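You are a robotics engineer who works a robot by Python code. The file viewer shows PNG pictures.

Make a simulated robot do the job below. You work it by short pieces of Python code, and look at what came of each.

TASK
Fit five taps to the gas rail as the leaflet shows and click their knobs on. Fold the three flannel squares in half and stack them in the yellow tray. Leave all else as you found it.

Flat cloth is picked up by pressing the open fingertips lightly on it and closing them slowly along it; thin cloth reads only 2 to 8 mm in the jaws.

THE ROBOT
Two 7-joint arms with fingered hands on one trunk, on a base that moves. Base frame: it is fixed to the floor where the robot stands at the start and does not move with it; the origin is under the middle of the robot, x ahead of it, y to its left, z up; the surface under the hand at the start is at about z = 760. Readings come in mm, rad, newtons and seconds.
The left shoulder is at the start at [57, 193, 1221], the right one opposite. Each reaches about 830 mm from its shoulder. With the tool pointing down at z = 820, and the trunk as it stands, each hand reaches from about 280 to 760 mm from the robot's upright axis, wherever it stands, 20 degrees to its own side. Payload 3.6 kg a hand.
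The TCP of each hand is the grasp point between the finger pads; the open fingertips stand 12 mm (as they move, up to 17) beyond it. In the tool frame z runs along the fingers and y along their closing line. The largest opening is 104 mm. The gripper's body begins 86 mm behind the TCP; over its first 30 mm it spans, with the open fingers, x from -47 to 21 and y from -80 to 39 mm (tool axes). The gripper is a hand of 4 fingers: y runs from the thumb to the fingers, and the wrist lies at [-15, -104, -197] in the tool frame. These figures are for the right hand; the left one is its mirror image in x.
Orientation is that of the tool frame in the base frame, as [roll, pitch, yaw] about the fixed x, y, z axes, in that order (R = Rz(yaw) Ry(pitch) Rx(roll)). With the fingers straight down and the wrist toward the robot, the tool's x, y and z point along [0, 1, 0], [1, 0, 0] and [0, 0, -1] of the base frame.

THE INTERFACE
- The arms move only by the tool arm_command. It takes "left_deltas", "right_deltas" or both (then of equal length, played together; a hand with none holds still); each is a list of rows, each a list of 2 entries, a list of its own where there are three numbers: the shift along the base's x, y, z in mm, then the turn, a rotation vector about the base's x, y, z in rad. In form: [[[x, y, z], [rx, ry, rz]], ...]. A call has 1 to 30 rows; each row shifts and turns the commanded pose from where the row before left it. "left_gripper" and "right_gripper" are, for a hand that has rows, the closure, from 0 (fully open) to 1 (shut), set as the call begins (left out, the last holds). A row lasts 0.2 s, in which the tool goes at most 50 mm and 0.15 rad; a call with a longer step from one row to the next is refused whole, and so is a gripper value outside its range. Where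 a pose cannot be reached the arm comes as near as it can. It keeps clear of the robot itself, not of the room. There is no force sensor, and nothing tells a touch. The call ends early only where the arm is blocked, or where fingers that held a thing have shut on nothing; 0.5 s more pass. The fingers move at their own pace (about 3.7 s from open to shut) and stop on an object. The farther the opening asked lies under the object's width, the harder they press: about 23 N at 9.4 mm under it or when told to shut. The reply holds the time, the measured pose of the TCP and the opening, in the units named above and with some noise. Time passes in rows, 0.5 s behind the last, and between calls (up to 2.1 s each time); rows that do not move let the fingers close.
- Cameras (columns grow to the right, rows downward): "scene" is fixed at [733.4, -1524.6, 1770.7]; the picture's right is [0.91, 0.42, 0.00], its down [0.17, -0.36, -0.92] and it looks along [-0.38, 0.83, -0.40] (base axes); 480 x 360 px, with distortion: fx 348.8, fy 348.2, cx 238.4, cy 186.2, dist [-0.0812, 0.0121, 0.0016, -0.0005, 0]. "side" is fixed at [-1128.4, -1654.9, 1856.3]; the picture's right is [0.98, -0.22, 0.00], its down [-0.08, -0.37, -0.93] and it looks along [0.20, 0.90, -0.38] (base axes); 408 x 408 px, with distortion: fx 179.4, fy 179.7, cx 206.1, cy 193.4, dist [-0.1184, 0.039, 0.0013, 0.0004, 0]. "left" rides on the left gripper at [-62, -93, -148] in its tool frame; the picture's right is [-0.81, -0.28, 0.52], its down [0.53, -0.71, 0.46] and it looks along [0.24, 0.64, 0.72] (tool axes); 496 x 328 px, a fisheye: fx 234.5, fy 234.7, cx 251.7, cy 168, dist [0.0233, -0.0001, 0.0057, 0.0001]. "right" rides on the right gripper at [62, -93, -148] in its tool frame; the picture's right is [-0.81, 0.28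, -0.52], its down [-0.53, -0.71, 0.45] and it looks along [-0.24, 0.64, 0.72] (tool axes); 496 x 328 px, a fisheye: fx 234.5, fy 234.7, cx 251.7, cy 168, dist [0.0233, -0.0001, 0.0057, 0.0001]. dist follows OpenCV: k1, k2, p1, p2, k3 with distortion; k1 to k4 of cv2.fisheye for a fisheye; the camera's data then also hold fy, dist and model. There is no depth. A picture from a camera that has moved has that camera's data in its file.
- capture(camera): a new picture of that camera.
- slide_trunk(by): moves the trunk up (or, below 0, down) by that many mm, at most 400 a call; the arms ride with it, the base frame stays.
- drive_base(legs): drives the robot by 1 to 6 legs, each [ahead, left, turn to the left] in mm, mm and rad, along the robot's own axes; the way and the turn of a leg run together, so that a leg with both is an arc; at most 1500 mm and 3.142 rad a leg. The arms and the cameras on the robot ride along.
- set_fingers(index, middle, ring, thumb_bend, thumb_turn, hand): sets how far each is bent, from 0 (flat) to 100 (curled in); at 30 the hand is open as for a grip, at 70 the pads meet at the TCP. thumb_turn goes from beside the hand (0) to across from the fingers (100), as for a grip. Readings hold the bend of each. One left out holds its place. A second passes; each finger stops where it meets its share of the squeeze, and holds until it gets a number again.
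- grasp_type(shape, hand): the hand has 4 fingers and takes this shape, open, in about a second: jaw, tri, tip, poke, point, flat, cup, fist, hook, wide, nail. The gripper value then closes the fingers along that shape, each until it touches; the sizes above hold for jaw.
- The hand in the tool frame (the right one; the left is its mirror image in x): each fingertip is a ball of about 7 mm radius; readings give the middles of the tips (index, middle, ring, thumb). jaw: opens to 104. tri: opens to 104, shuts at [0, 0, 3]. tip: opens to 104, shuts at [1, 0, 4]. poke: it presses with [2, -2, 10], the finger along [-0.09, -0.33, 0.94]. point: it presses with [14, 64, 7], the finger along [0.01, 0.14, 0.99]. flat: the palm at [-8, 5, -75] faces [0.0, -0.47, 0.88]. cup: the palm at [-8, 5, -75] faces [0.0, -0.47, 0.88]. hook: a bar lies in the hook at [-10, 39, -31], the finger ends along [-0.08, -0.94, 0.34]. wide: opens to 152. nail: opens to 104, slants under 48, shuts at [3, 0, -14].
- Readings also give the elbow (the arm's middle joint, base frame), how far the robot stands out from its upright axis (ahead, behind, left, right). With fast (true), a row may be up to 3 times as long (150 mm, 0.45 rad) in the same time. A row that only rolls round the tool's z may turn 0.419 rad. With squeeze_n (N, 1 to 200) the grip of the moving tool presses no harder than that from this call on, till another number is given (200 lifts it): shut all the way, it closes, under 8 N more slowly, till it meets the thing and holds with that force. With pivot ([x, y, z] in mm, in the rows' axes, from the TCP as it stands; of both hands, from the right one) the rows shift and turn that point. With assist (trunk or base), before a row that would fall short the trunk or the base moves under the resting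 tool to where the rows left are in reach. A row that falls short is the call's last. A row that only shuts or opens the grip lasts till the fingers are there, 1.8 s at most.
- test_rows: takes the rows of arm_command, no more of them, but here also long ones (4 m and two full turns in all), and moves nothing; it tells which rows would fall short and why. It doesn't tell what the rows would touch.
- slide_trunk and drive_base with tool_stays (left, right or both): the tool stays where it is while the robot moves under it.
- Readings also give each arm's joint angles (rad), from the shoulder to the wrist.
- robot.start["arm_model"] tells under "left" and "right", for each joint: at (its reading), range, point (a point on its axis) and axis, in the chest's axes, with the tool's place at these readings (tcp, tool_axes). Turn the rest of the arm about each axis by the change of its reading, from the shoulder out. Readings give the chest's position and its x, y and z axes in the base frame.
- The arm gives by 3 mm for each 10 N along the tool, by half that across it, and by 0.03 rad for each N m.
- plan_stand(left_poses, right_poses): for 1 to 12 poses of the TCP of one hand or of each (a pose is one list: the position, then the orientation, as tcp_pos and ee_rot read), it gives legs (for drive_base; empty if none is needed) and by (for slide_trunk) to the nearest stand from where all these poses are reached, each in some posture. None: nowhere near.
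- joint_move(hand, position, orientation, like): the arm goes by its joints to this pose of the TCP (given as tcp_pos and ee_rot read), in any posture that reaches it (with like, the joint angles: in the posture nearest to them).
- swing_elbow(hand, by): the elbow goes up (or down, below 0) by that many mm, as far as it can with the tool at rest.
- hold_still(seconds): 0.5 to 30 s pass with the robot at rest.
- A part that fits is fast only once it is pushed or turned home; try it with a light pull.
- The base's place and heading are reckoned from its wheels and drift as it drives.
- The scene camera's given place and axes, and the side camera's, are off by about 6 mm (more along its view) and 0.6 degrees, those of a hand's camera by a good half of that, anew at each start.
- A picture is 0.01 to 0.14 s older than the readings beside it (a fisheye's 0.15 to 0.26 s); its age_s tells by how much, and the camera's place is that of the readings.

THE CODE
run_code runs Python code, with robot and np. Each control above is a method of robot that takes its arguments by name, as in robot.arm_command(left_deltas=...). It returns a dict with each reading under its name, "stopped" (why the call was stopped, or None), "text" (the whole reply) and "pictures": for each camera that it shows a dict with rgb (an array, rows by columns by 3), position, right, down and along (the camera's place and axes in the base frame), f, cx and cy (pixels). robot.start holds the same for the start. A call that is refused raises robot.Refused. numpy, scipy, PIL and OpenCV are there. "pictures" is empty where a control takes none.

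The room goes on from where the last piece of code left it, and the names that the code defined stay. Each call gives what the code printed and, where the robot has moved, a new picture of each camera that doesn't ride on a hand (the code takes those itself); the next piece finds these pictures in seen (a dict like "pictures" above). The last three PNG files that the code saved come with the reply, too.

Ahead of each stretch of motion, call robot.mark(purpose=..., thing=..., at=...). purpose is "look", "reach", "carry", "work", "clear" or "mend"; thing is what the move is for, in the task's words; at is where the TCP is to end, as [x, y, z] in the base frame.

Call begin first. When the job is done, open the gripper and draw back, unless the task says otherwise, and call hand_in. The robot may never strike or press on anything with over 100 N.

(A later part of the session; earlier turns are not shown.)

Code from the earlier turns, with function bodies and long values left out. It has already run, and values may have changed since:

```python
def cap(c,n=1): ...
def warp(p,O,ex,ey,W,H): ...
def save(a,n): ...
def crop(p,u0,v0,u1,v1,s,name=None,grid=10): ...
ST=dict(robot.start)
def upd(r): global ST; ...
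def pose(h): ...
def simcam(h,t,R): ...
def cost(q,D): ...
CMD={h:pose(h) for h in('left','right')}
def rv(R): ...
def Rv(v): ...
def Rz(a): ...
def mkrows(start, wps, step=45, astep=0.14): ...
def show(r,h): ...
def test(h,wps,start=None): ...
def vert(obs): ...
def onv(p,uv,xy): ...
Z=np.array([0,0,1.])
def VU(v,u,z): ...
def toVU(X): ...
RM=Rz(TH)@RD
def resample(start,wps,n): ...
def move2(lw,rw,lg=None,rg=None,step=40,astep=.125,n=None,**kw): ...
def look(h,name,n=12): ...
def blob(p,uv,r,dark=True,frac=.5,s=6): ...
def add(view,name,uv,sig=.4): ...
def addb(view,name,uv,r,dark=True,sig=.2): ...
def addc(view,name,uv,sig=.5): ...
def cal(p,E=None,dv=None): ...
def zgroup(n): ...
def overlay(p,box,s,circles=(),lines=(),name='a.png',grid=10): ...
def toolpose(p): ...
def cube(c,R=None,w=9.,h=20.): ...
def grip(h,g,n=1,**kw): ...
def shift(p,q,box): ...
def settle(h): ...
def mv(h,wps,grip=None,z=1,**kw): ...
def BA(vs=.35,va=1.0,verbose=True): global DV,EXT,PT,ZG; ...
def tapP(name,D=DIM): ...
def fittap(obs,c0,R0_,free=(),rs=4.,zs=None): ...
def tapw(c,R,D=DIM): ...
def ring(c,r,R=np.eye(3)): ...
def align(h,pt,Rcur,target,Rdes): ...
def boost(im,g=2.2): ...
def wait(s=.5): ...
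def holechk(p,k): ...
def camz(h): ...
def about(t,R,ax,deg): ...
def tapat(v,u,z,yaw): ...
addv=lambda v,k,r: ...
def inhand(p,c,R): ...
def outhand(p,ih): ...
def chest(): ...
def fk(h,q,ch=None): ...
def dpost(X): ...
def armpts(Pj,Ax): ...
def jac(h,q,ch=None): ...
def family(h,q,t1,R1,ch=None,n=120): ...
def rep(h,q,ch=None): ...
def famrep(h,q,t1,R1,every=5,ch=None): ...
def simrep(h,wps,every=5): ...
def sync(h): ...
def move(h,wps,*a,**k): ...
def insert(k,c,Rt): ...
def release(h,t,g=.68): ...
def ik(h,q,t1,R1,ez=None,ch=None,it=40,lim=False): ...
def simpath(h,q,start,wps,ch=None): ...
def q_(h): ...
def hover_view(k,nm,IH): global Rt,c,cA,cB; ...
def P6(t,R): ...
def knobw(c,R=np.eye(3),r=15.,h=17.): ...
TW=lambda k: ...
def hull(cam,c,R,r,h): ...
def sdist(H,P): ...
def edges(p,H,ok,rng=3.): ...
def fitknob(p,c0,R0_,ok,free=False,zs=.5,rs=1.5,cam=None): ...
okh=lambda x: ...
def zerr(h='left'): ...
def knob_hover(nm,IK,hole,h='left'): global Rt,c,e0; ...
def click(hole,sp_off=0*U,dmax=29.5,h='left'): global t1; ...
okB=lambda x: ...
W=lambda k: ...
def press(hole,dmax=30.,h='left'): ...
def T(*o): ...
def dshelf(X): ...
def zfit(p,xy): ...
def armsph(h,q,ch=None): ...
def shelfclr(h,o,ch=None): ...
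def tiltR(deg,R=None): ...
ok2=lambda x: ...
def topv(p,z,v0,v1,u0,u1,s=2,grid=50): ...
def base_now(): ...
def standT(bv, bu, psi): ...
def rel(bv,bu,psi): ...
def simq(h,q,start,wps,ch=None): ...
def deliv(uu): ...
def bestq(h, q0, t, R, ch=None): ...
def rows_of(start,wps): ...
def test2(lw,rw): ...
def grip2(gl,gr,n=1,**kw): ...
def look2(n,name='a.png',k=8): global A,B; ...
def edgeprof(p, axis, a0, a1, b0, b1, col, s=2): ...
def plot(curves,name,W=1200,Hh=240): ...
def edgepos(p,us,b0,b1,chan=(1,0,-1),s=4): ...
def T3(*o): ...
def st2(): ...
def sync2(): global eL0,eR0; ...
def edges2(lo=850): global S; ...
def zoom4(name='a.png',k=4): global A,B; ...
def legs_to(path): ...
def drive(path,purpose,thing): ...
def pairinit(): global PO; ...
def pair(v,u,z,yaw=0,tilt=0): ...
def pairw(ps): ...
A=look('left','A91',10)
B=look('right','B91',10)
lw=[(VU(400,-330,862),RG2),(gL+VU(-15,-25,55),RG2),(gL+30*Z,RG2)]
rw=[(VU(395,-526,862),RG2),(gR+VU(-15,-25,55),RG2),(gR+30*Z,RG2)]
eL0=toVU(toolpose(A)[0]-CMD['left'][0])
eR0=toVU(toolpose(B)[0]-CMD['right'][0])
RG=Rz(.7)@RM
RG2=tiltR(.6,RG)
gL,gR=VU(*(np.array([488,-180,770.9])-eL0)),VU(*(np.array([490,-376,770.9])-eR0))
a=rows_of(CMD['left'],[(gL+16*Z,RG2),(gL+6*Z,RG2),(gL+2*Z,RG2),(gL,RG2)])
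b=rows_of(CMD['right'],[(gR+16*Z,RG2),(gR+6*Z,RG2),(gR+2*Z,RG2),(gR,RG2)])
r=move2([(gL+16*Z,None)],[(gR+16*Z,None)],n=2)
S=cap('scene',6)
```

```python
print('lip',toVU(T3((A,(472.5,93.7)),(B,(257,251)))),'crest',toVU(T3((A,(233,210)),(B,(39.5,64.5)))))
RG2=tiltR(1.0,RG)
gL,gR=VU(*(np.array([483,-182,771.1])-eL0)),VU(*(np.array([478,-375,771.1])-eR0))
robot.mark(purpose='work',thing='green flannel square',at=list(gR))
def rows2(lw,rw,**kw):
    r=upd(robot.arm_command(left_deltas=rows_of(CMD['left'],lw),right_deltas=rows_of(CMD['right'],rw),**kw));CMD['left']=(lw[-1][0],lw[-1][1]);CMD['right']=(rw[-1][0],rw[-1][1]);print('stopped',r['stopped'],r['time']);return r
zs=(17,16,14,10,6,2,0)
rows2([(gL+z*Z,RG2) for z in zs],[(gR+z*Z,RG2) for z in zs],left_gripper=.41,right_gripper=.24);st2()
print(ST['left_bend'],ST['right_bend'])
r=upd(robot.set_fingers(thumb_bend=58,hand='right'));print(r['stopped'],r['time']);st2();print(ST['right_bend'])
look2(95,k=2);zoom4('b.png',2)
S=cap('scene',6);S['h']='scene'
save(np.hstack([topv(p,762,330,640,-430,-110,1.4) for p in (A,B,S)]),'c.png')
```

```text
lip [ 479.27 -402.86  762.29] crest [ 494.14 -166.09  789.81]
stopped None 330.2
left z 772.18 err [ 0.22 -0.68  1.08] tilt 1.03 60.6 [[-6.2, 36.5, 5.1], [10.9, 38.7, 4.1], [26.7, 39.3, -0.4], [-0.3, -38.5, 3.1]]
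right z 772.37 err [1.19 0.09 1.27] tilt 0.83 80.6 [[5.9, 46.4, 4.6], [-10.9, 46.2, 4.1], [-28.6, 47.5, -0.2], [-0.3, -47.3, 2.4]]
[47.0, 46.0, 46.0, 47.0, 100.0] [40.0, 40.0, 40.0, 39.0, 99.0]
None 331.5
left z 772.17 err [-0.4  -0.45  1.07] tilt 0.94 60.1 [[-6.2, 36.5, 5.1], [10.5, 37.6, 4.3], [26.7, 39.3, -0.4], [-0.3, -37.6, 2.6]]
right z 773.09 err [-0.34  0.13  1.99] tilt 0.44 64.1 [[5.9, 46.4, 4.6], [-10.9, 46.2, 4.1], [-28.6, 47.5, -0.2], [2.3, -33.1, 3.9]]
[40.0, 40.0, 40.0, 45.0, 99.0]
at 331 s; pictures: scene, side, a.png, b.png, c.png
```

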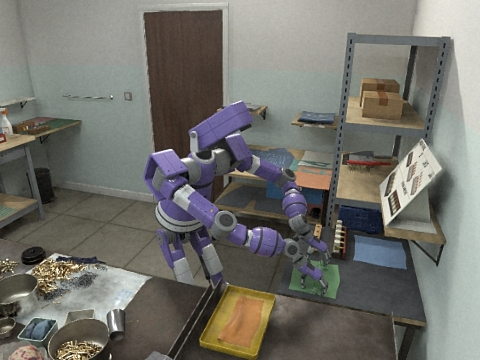

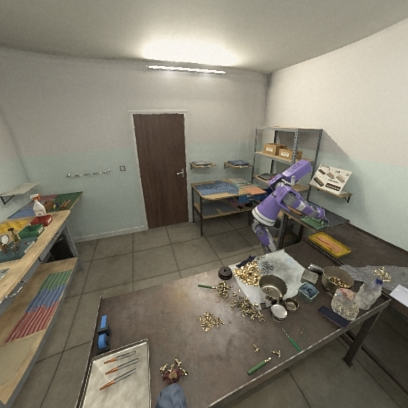

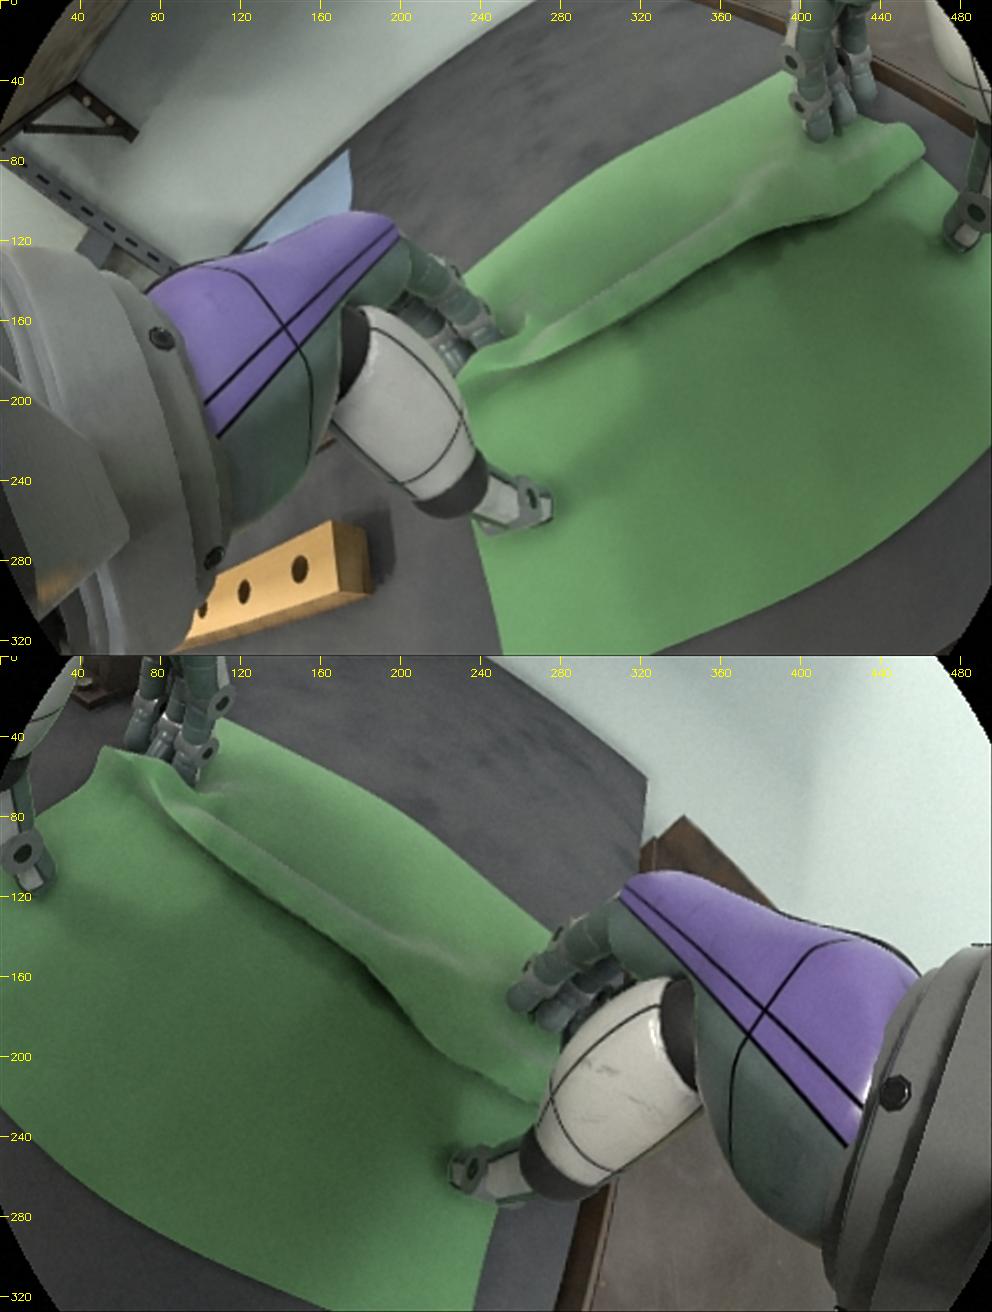

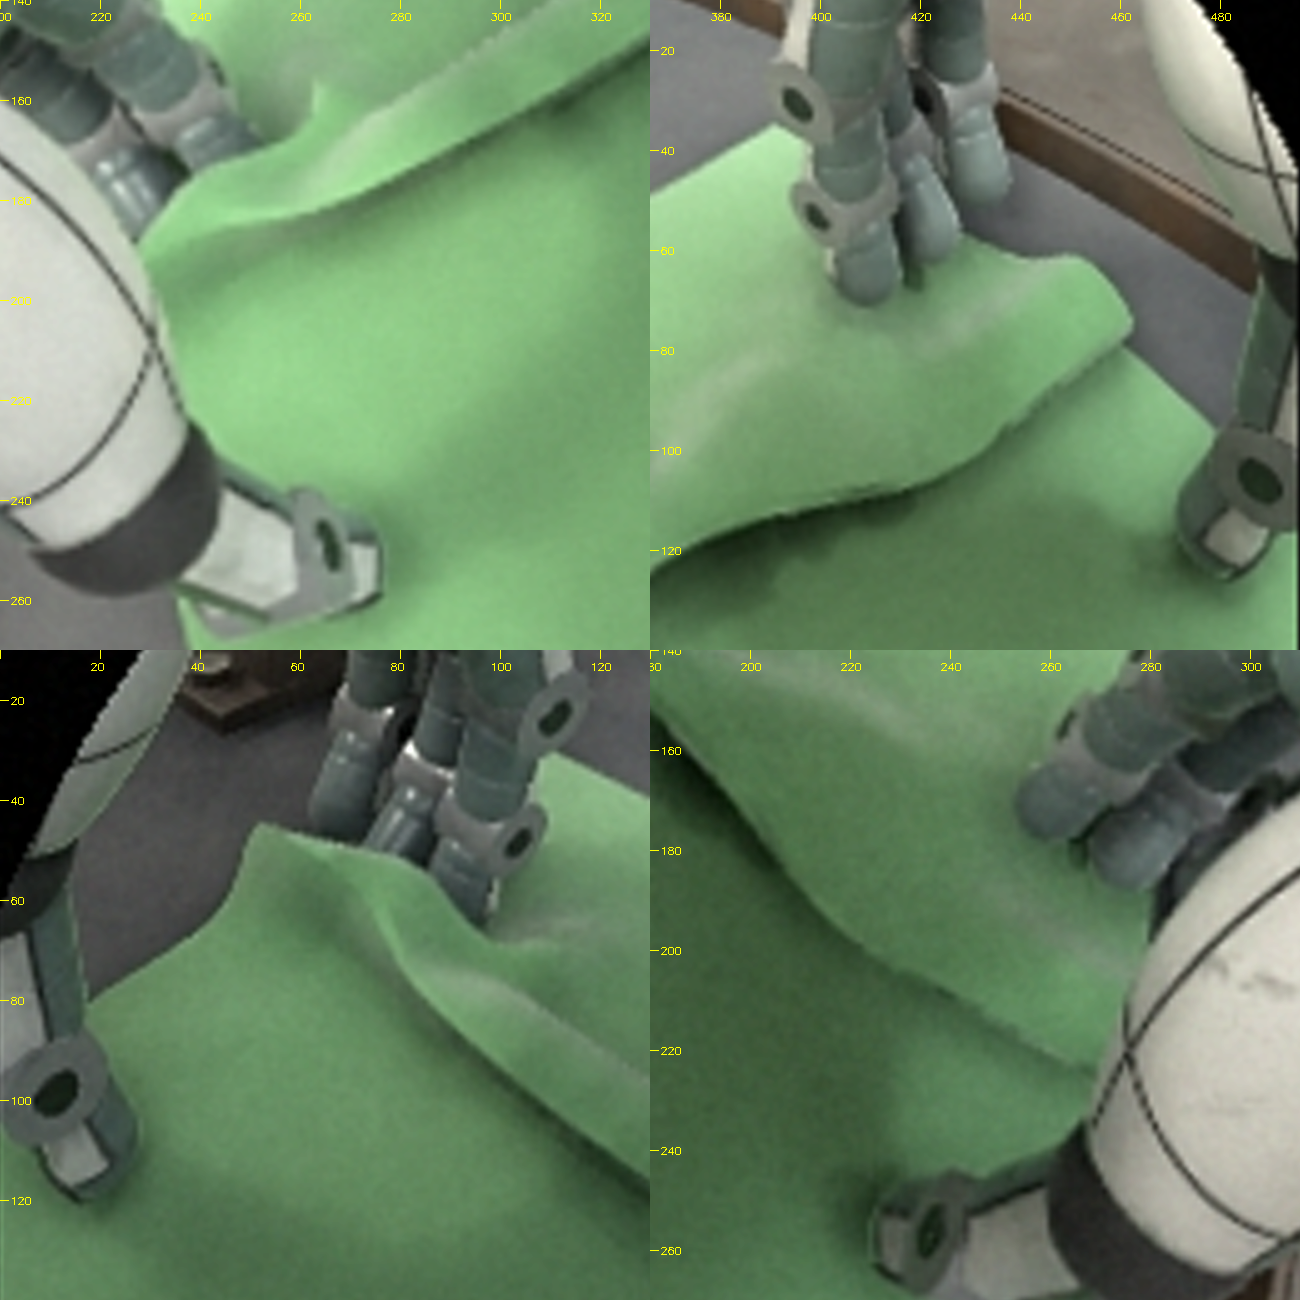

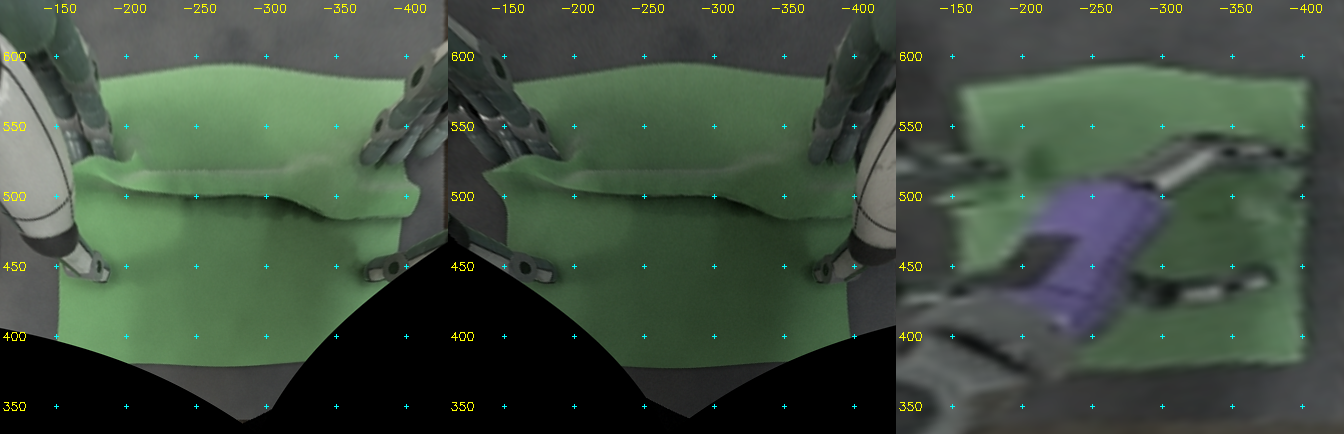

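```python
r=upd(robot.set_fingers(thumb_bend=66,hand='left'));print(r['stopped'],r['time']);st2();print(ST['left_bend'],ST['right_bend'])
look2(96,k=2);zoom4('b.png',2)
S=cap('scene',6);S['h']='scene'
save(np.hstack([topv(p,762,330,640,-430,-110,1.4) for p in (A,B,S)]),'c.png')
```

```text
None 332.4
left z 772.76 err [-0.98 -0.95  1.66] tilt 0.87 40.0 [[-6.2, 36.5, 5.1], [10.5, 37.6, 4.3], [26.7, 39.3, -0.4], [-2.3, -17.1, 3.7]]
right z 773.16 err [-0.17  0.06  2.06] tilt 0.56 61.7 [[5.9, 46.4, 4.6], [-10.9, 46.2, 4.1], [-28.6, 47.5, -0.2], [2.4, -30.8, 4.5]]
[47.0, 47.0, 46.0, 64.0, 100.0] [40.0, 40.0, 40.0, 46.0, 99.0]
at 333 s; pictures: scene, side, a.png, b.png, c.png
```

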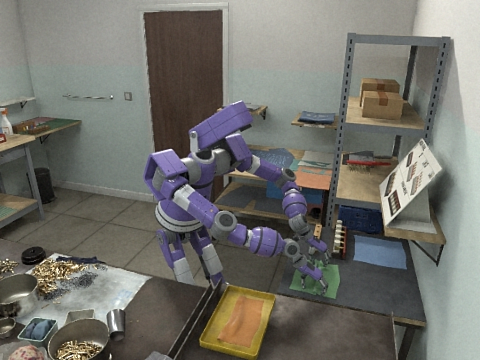

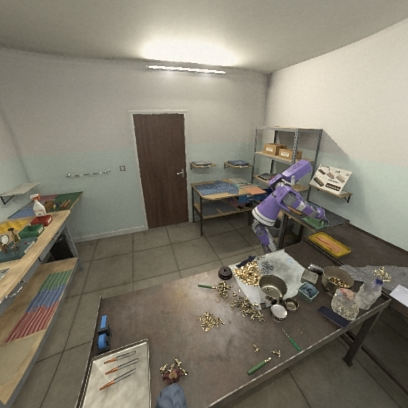

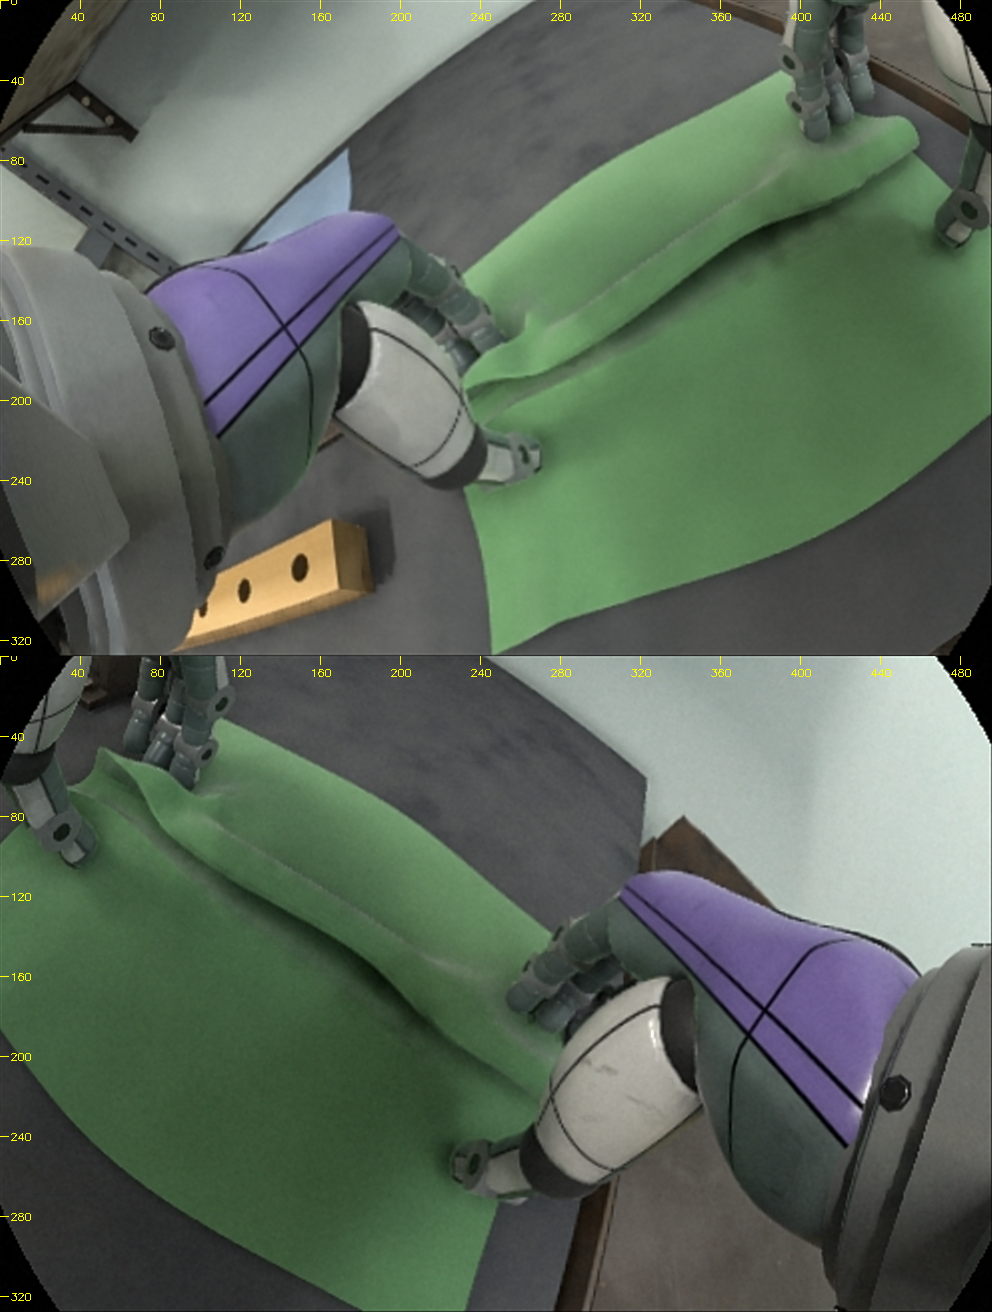

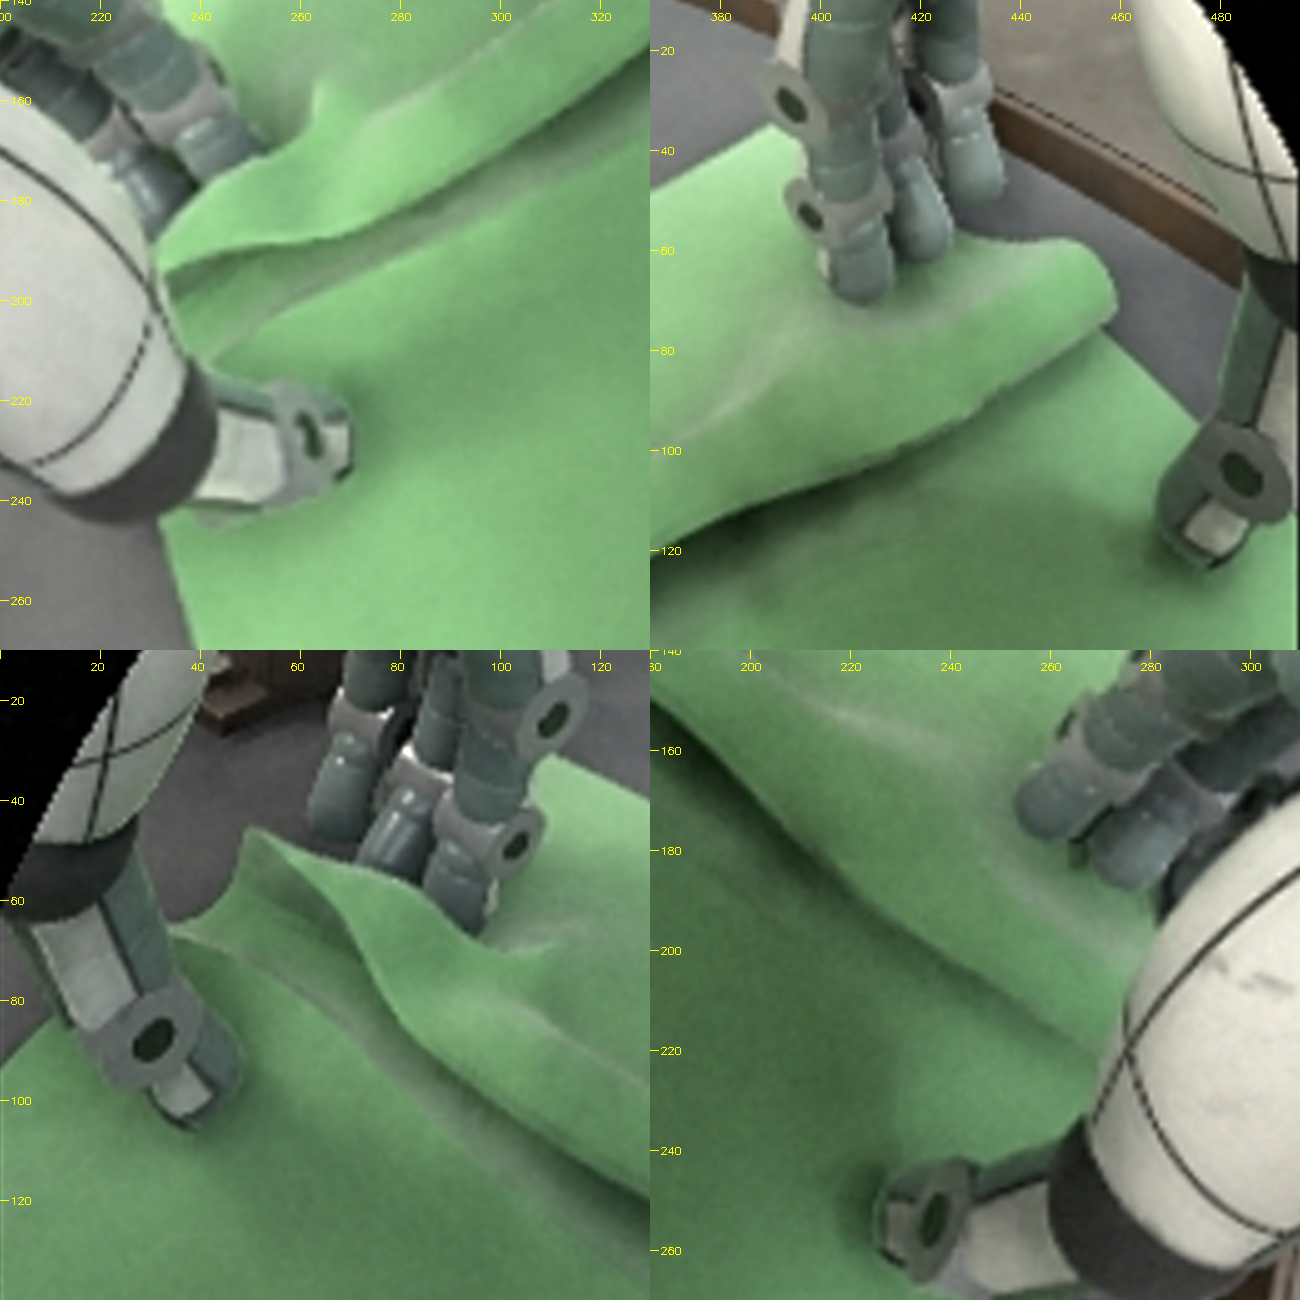

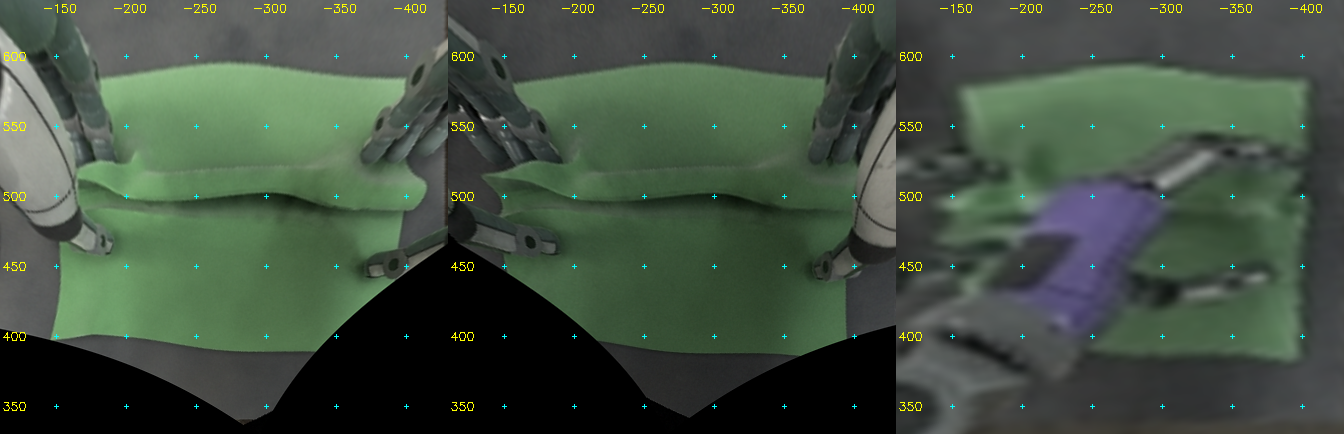

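```python
r=move('right',[(CMD['right'][0]+1.1*Z,None)],quiet=True)
r=upd(robot.set_fingers(thumb_bend=70,hand='right'));print(r['stopped'],r['time']);st2();print(ST['left_bend'],ST['right_bend'])
look2(97,k=2);zoom4('b.png',2)
S=cap('scene',6);S['h']='scene'
save(np.hstack([topv(p,762,330,640,-430,-110,1.4) for p in (A,B,S)]),'c.png')
```

```text
None 334.0
left z 772.72 err [-0.89 -0.74  1.62] tilt 0.95 38.1 [[-6.2, 36.5, 5.1], [10.5, 37.6, 4.3], [26.7, 39.3, -0.4], [-1.7, -15.7, 3.3]]
right z 773.96 err [0.1  0.81 1.76] tilt 0.71 43.7 [[5.9, 46.4, 4.6], [-10.9, 46.2, 4.1], [-28.6, 47.5, -0.2], [4.2, -13.3, 4.9]]
[47.0, 47.0, 46.0, 65.0, 100.0] [40.0, 40.0, 40.0, 71.0, 99.0]
at 334 s; pictures: scene, side, a.png, b.png, c.png
```

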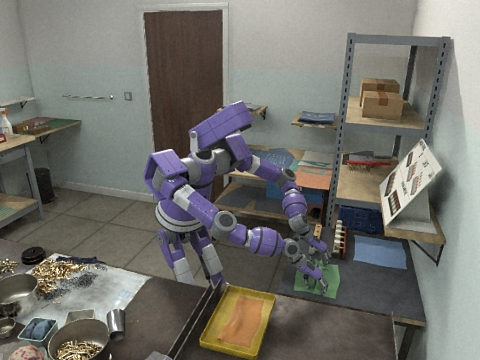

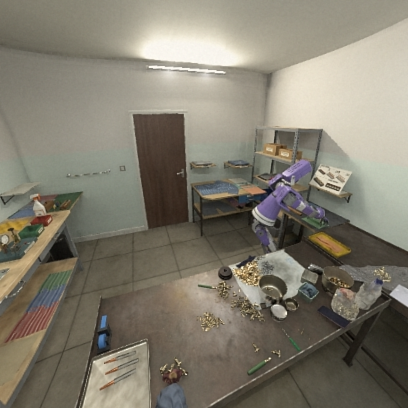

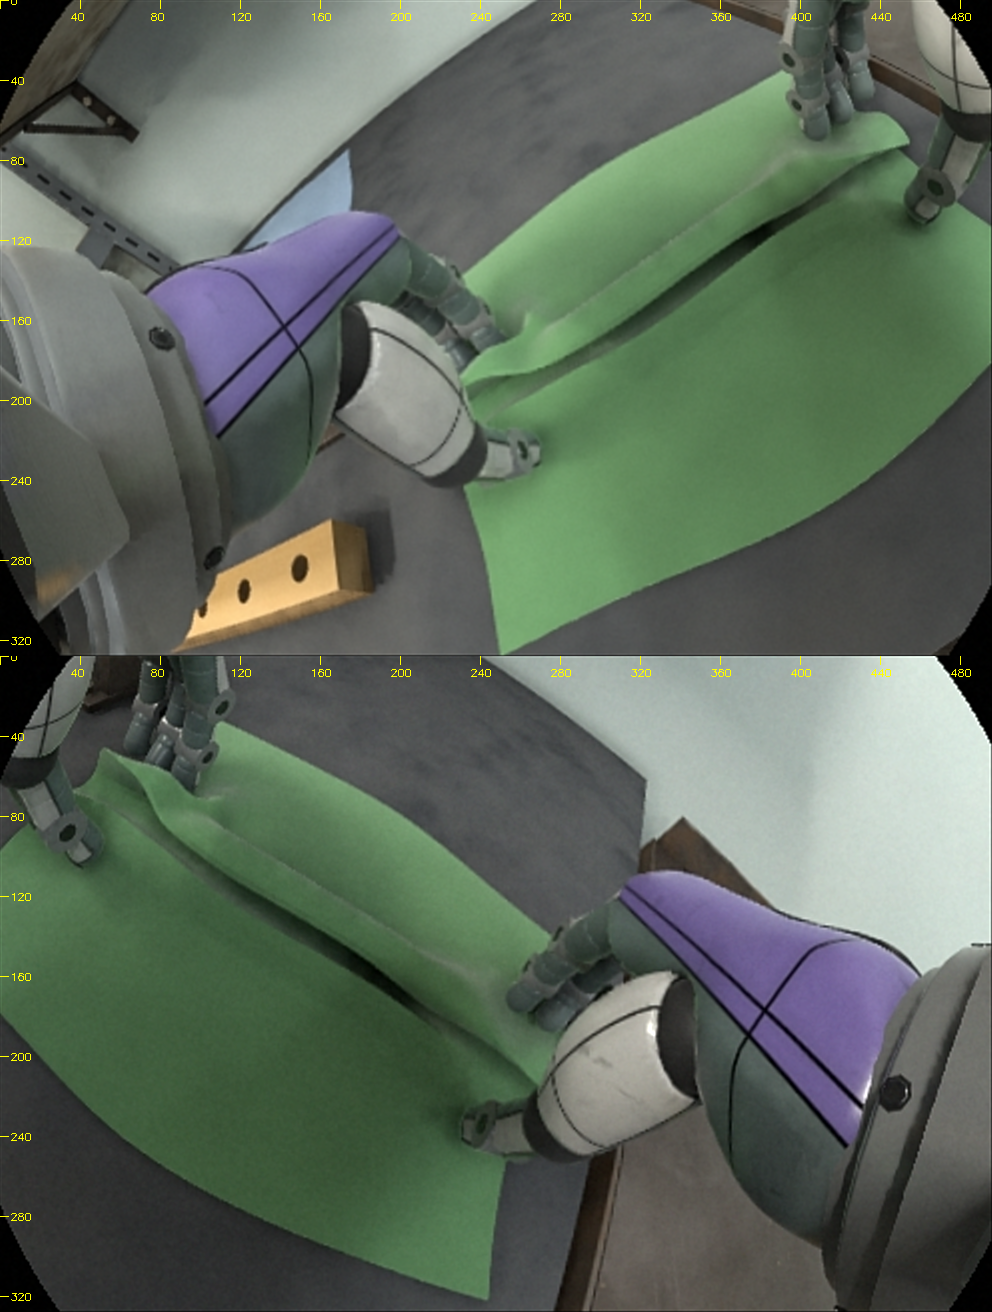

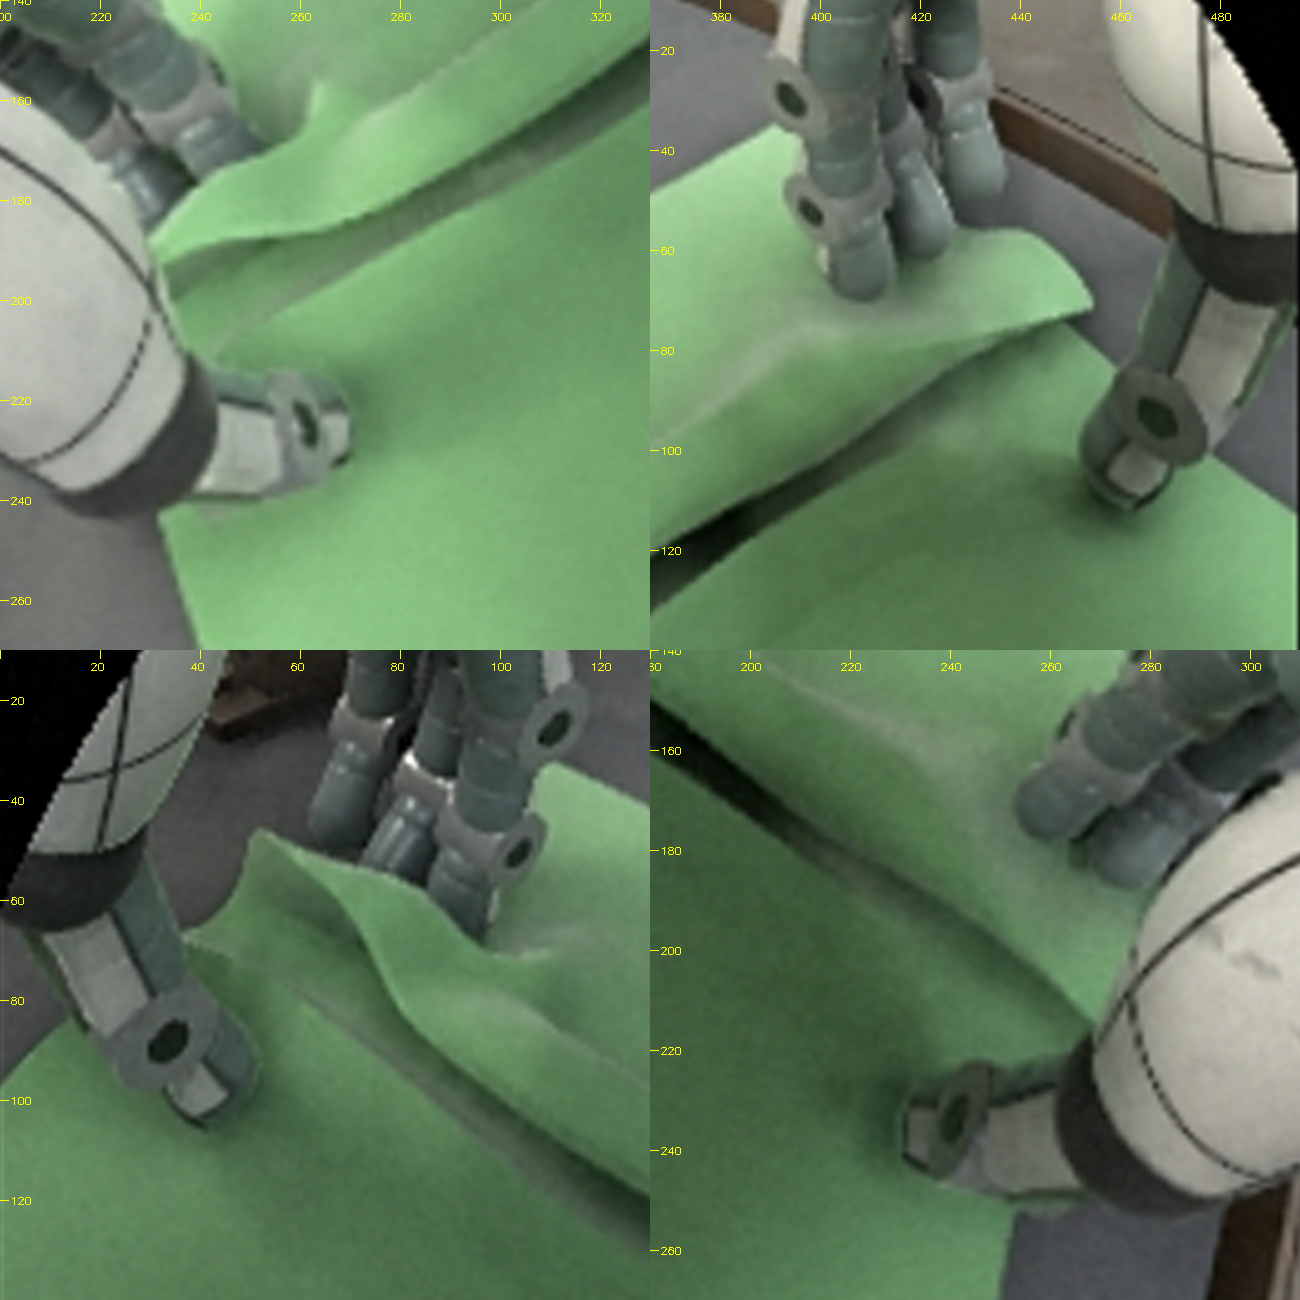

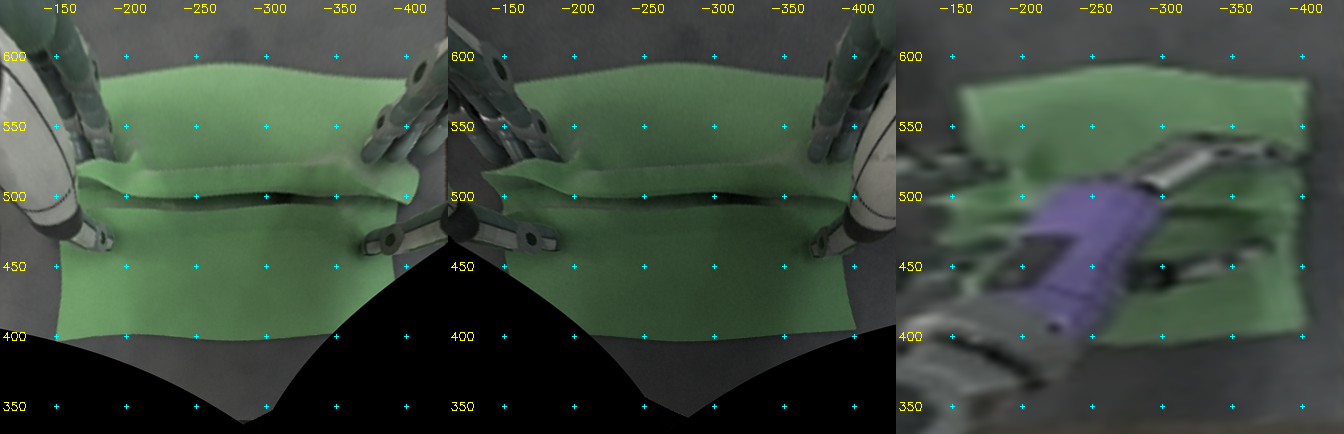

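```python
rows2([(CMD['left'][0]+1.0*Z,tiltR(0,RG))],[(CMD['right'][0]+.3*Z,tiltR(-1,RG))]);st2()
r=upd(robot.set_fingers(index=58,middle=58,ring=58,hand='right'));print(r['stopped'],r['time'])
r=upd(robot.set_fingers(index=62,middle=62,ring=62,hand='left'));print(r['stopped'],r['time']);st2();print(ST['left_bend'],ST['right_bend'])
look2(98,k=2);zoom4('b.png',2)
S=cap('scene',6);S['h']='scene'
save(np.hstack([topv(p,762,330,640,-430,-110,1.4) for p in (A,B,S)]),'c.png')
```

```text
stopped None 334.7
left z 772.72 err [ 0.26 -0.    0.62] tilt 0.12 36.3 [[-6.2, 36.5, 5.1], [10.5, 37.6, 4.3], [26.7, 39.3, -0.4], [-3.0, -13.8, 2.9]]
right z 773.41 err [0.83 0.38 0.91] tilt -0.87 43.5 [[5.9, 46.4, 4.6], [-10.9, 46.2, 4.1], [-28.6, 47.5, -0.2], [3.4, -12.1, 4.9]]
None 336.1
None 337.5
left z 772.60 err [ 0.37 -0.07  0.5 ] tilt 0.12 16.9 [[-5.7, 18.8, 3.6], [10.8, 18.3, 4.1], [27.0, 17.9, 1.6], [-3.2, -12.5, 3.0]]
right z 773.13 err [ 1.22 -0.15  0.63] tilt -0.77 18.2 [[6.3, 23.8, 3.6], [-10.9, 25.6, 3.9], [-26.8, 25.0, -0.7], [4.3, -9.2, 2.6]]
[61.0, 62.0, 62.0, 65.0, 100.0] [57.0, 56.0, 57.0, 71.0, 100.0]
at 337 s; pictures: scene, side, a.png, b.png, c.png
```

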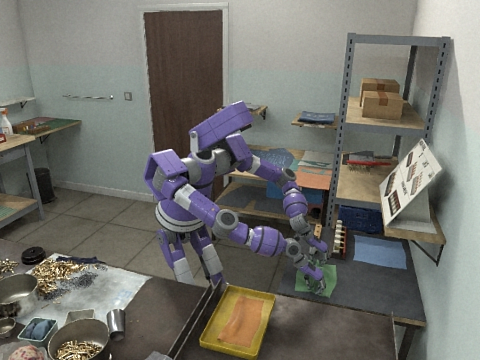

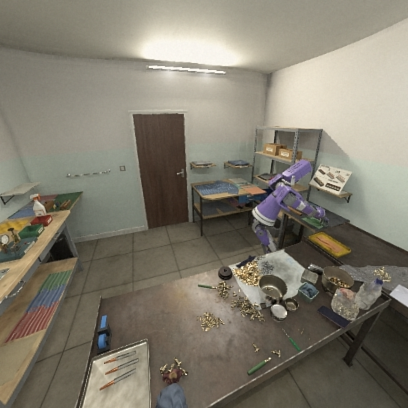

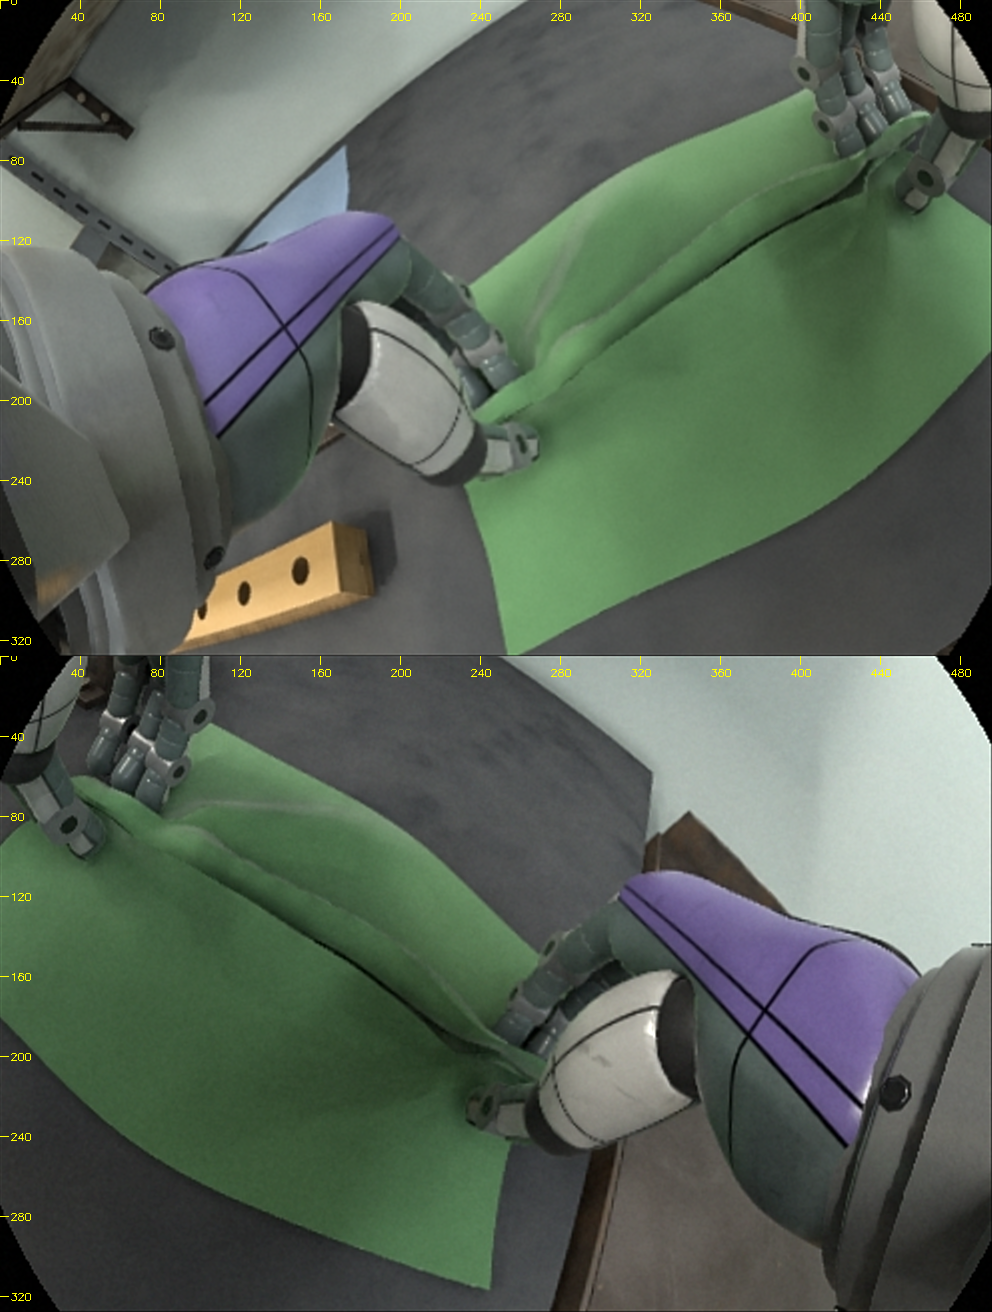

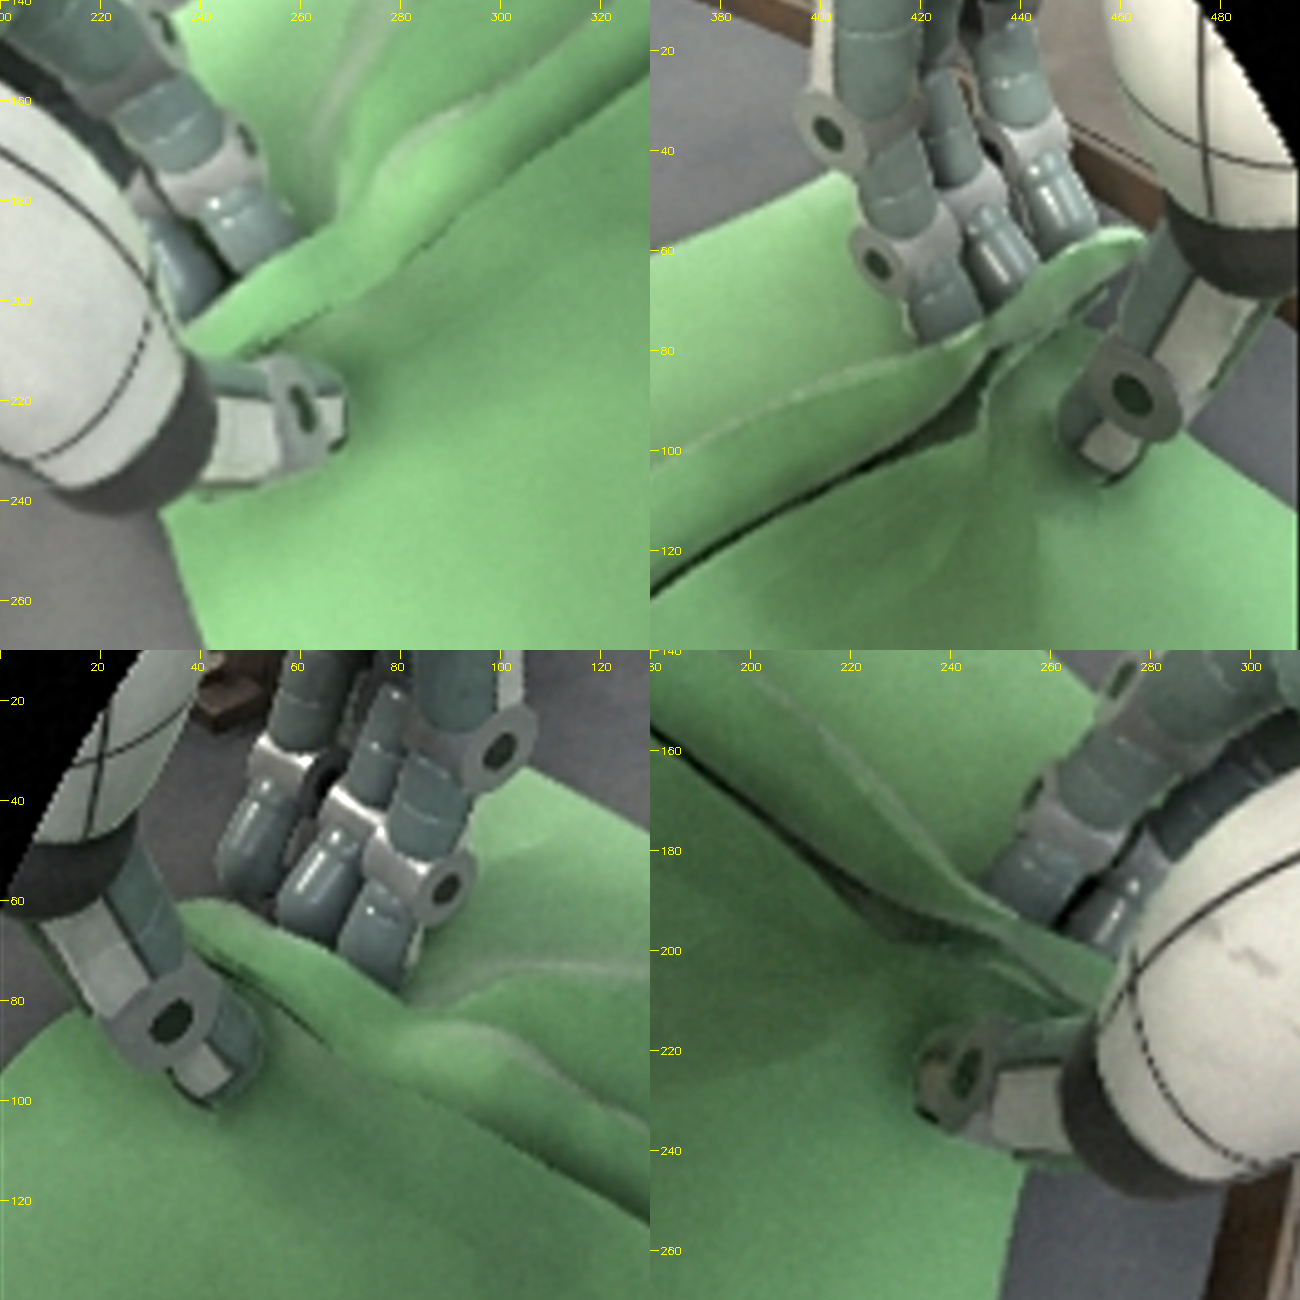

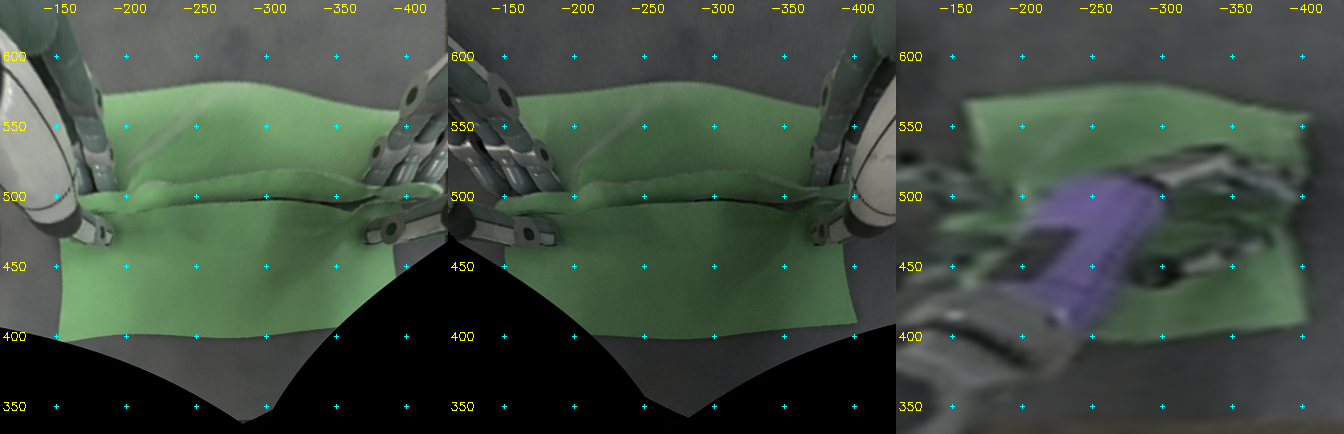

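```python
grip2(1.,1.,squeeze_n=7);st2()
zoom4('c.png',2)
tl,tr=CMD['left'][0],CMD['right'][0]
r=move2([(tl+35*Z,tiltR(.4,RG))],[(tr+35*Z,tiltR(.4,RG))],n=6,squeeze_n=10);wait();st2()
look2(99,k=2);zoom4('b.png',2)
```

```text
left t=339.3 stopped: None tcp [ 502.7 -119.9  775.7] err [0.11 1.02 3.12] rot err [-0.18 -0.35  0.02] grip 0.0
right t=339.3 stopped: None tcp [ 522.9 -312.1  774.6] err [ 0.59 -0.3   2.15] rot err [ 0.16 -0.38  0.02] grip 0.0
[[-5.9, 5.8, 4.8], [11.5, 6.8, 5.1], [27.3, -0.1, 0.8], [0.8, -10.3, 5.2]] [[6.0, 15.6, 4.8], [-10.3, 16.8, 4.5], [-28.4, 7.1, -0.2], [-0.7, -0.3, 3.6]]
left z 775.31 err [ 0.97 -0.52  3.21] tilt 0.27 0.0 [[-5.9, 5.8, 4.8], [11.5, 6.8, 5.1], [27.3, -0.1, 0.8], [0.8, -10.3, 5.2]]
right z 774.58 err [1.84 0.19 2.08] tilt -0.58 0.0 [[6.0, 15.6, 4.8], [-10.3, 16.8, 4.5], [-28.4, 7.1, -0.2], [-0.7, -0.3, 3.6]]
left t=341.0 stopped: None tcp [ 501.9 -119.5  808.3] err [-0.69  1.42  0.72] rot err [-0.08 -0.22  0.02] grip 0.0
right t=341.0 stopped: None tcp [ 521.8 -311.6  808. ] err [-0.51  0.2   0.55] rot err [0.28 0.12 0.02] grip 0.0
left z 807.56 err [ 0.09 -0.1   0.46] tilt 0.58 0.0 [[-6.3, 2.9, 4.4], [11.9, 5.8, 4.4], [27.3, -0.1, 0.8], [0.8, -10.3, 5.2]]
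right z 807.93 err [0.69 0.42 0.43] tilt 0.34 0.0 [[6.0, 14.3, 4.8], [-11.2, 14.9, 5.5], [-28.4, 7.1, -0.2], [-1.0, 0.3, 2.9]]
at 342 s; pictures: scene, side, c.png, a.png, b.png
```

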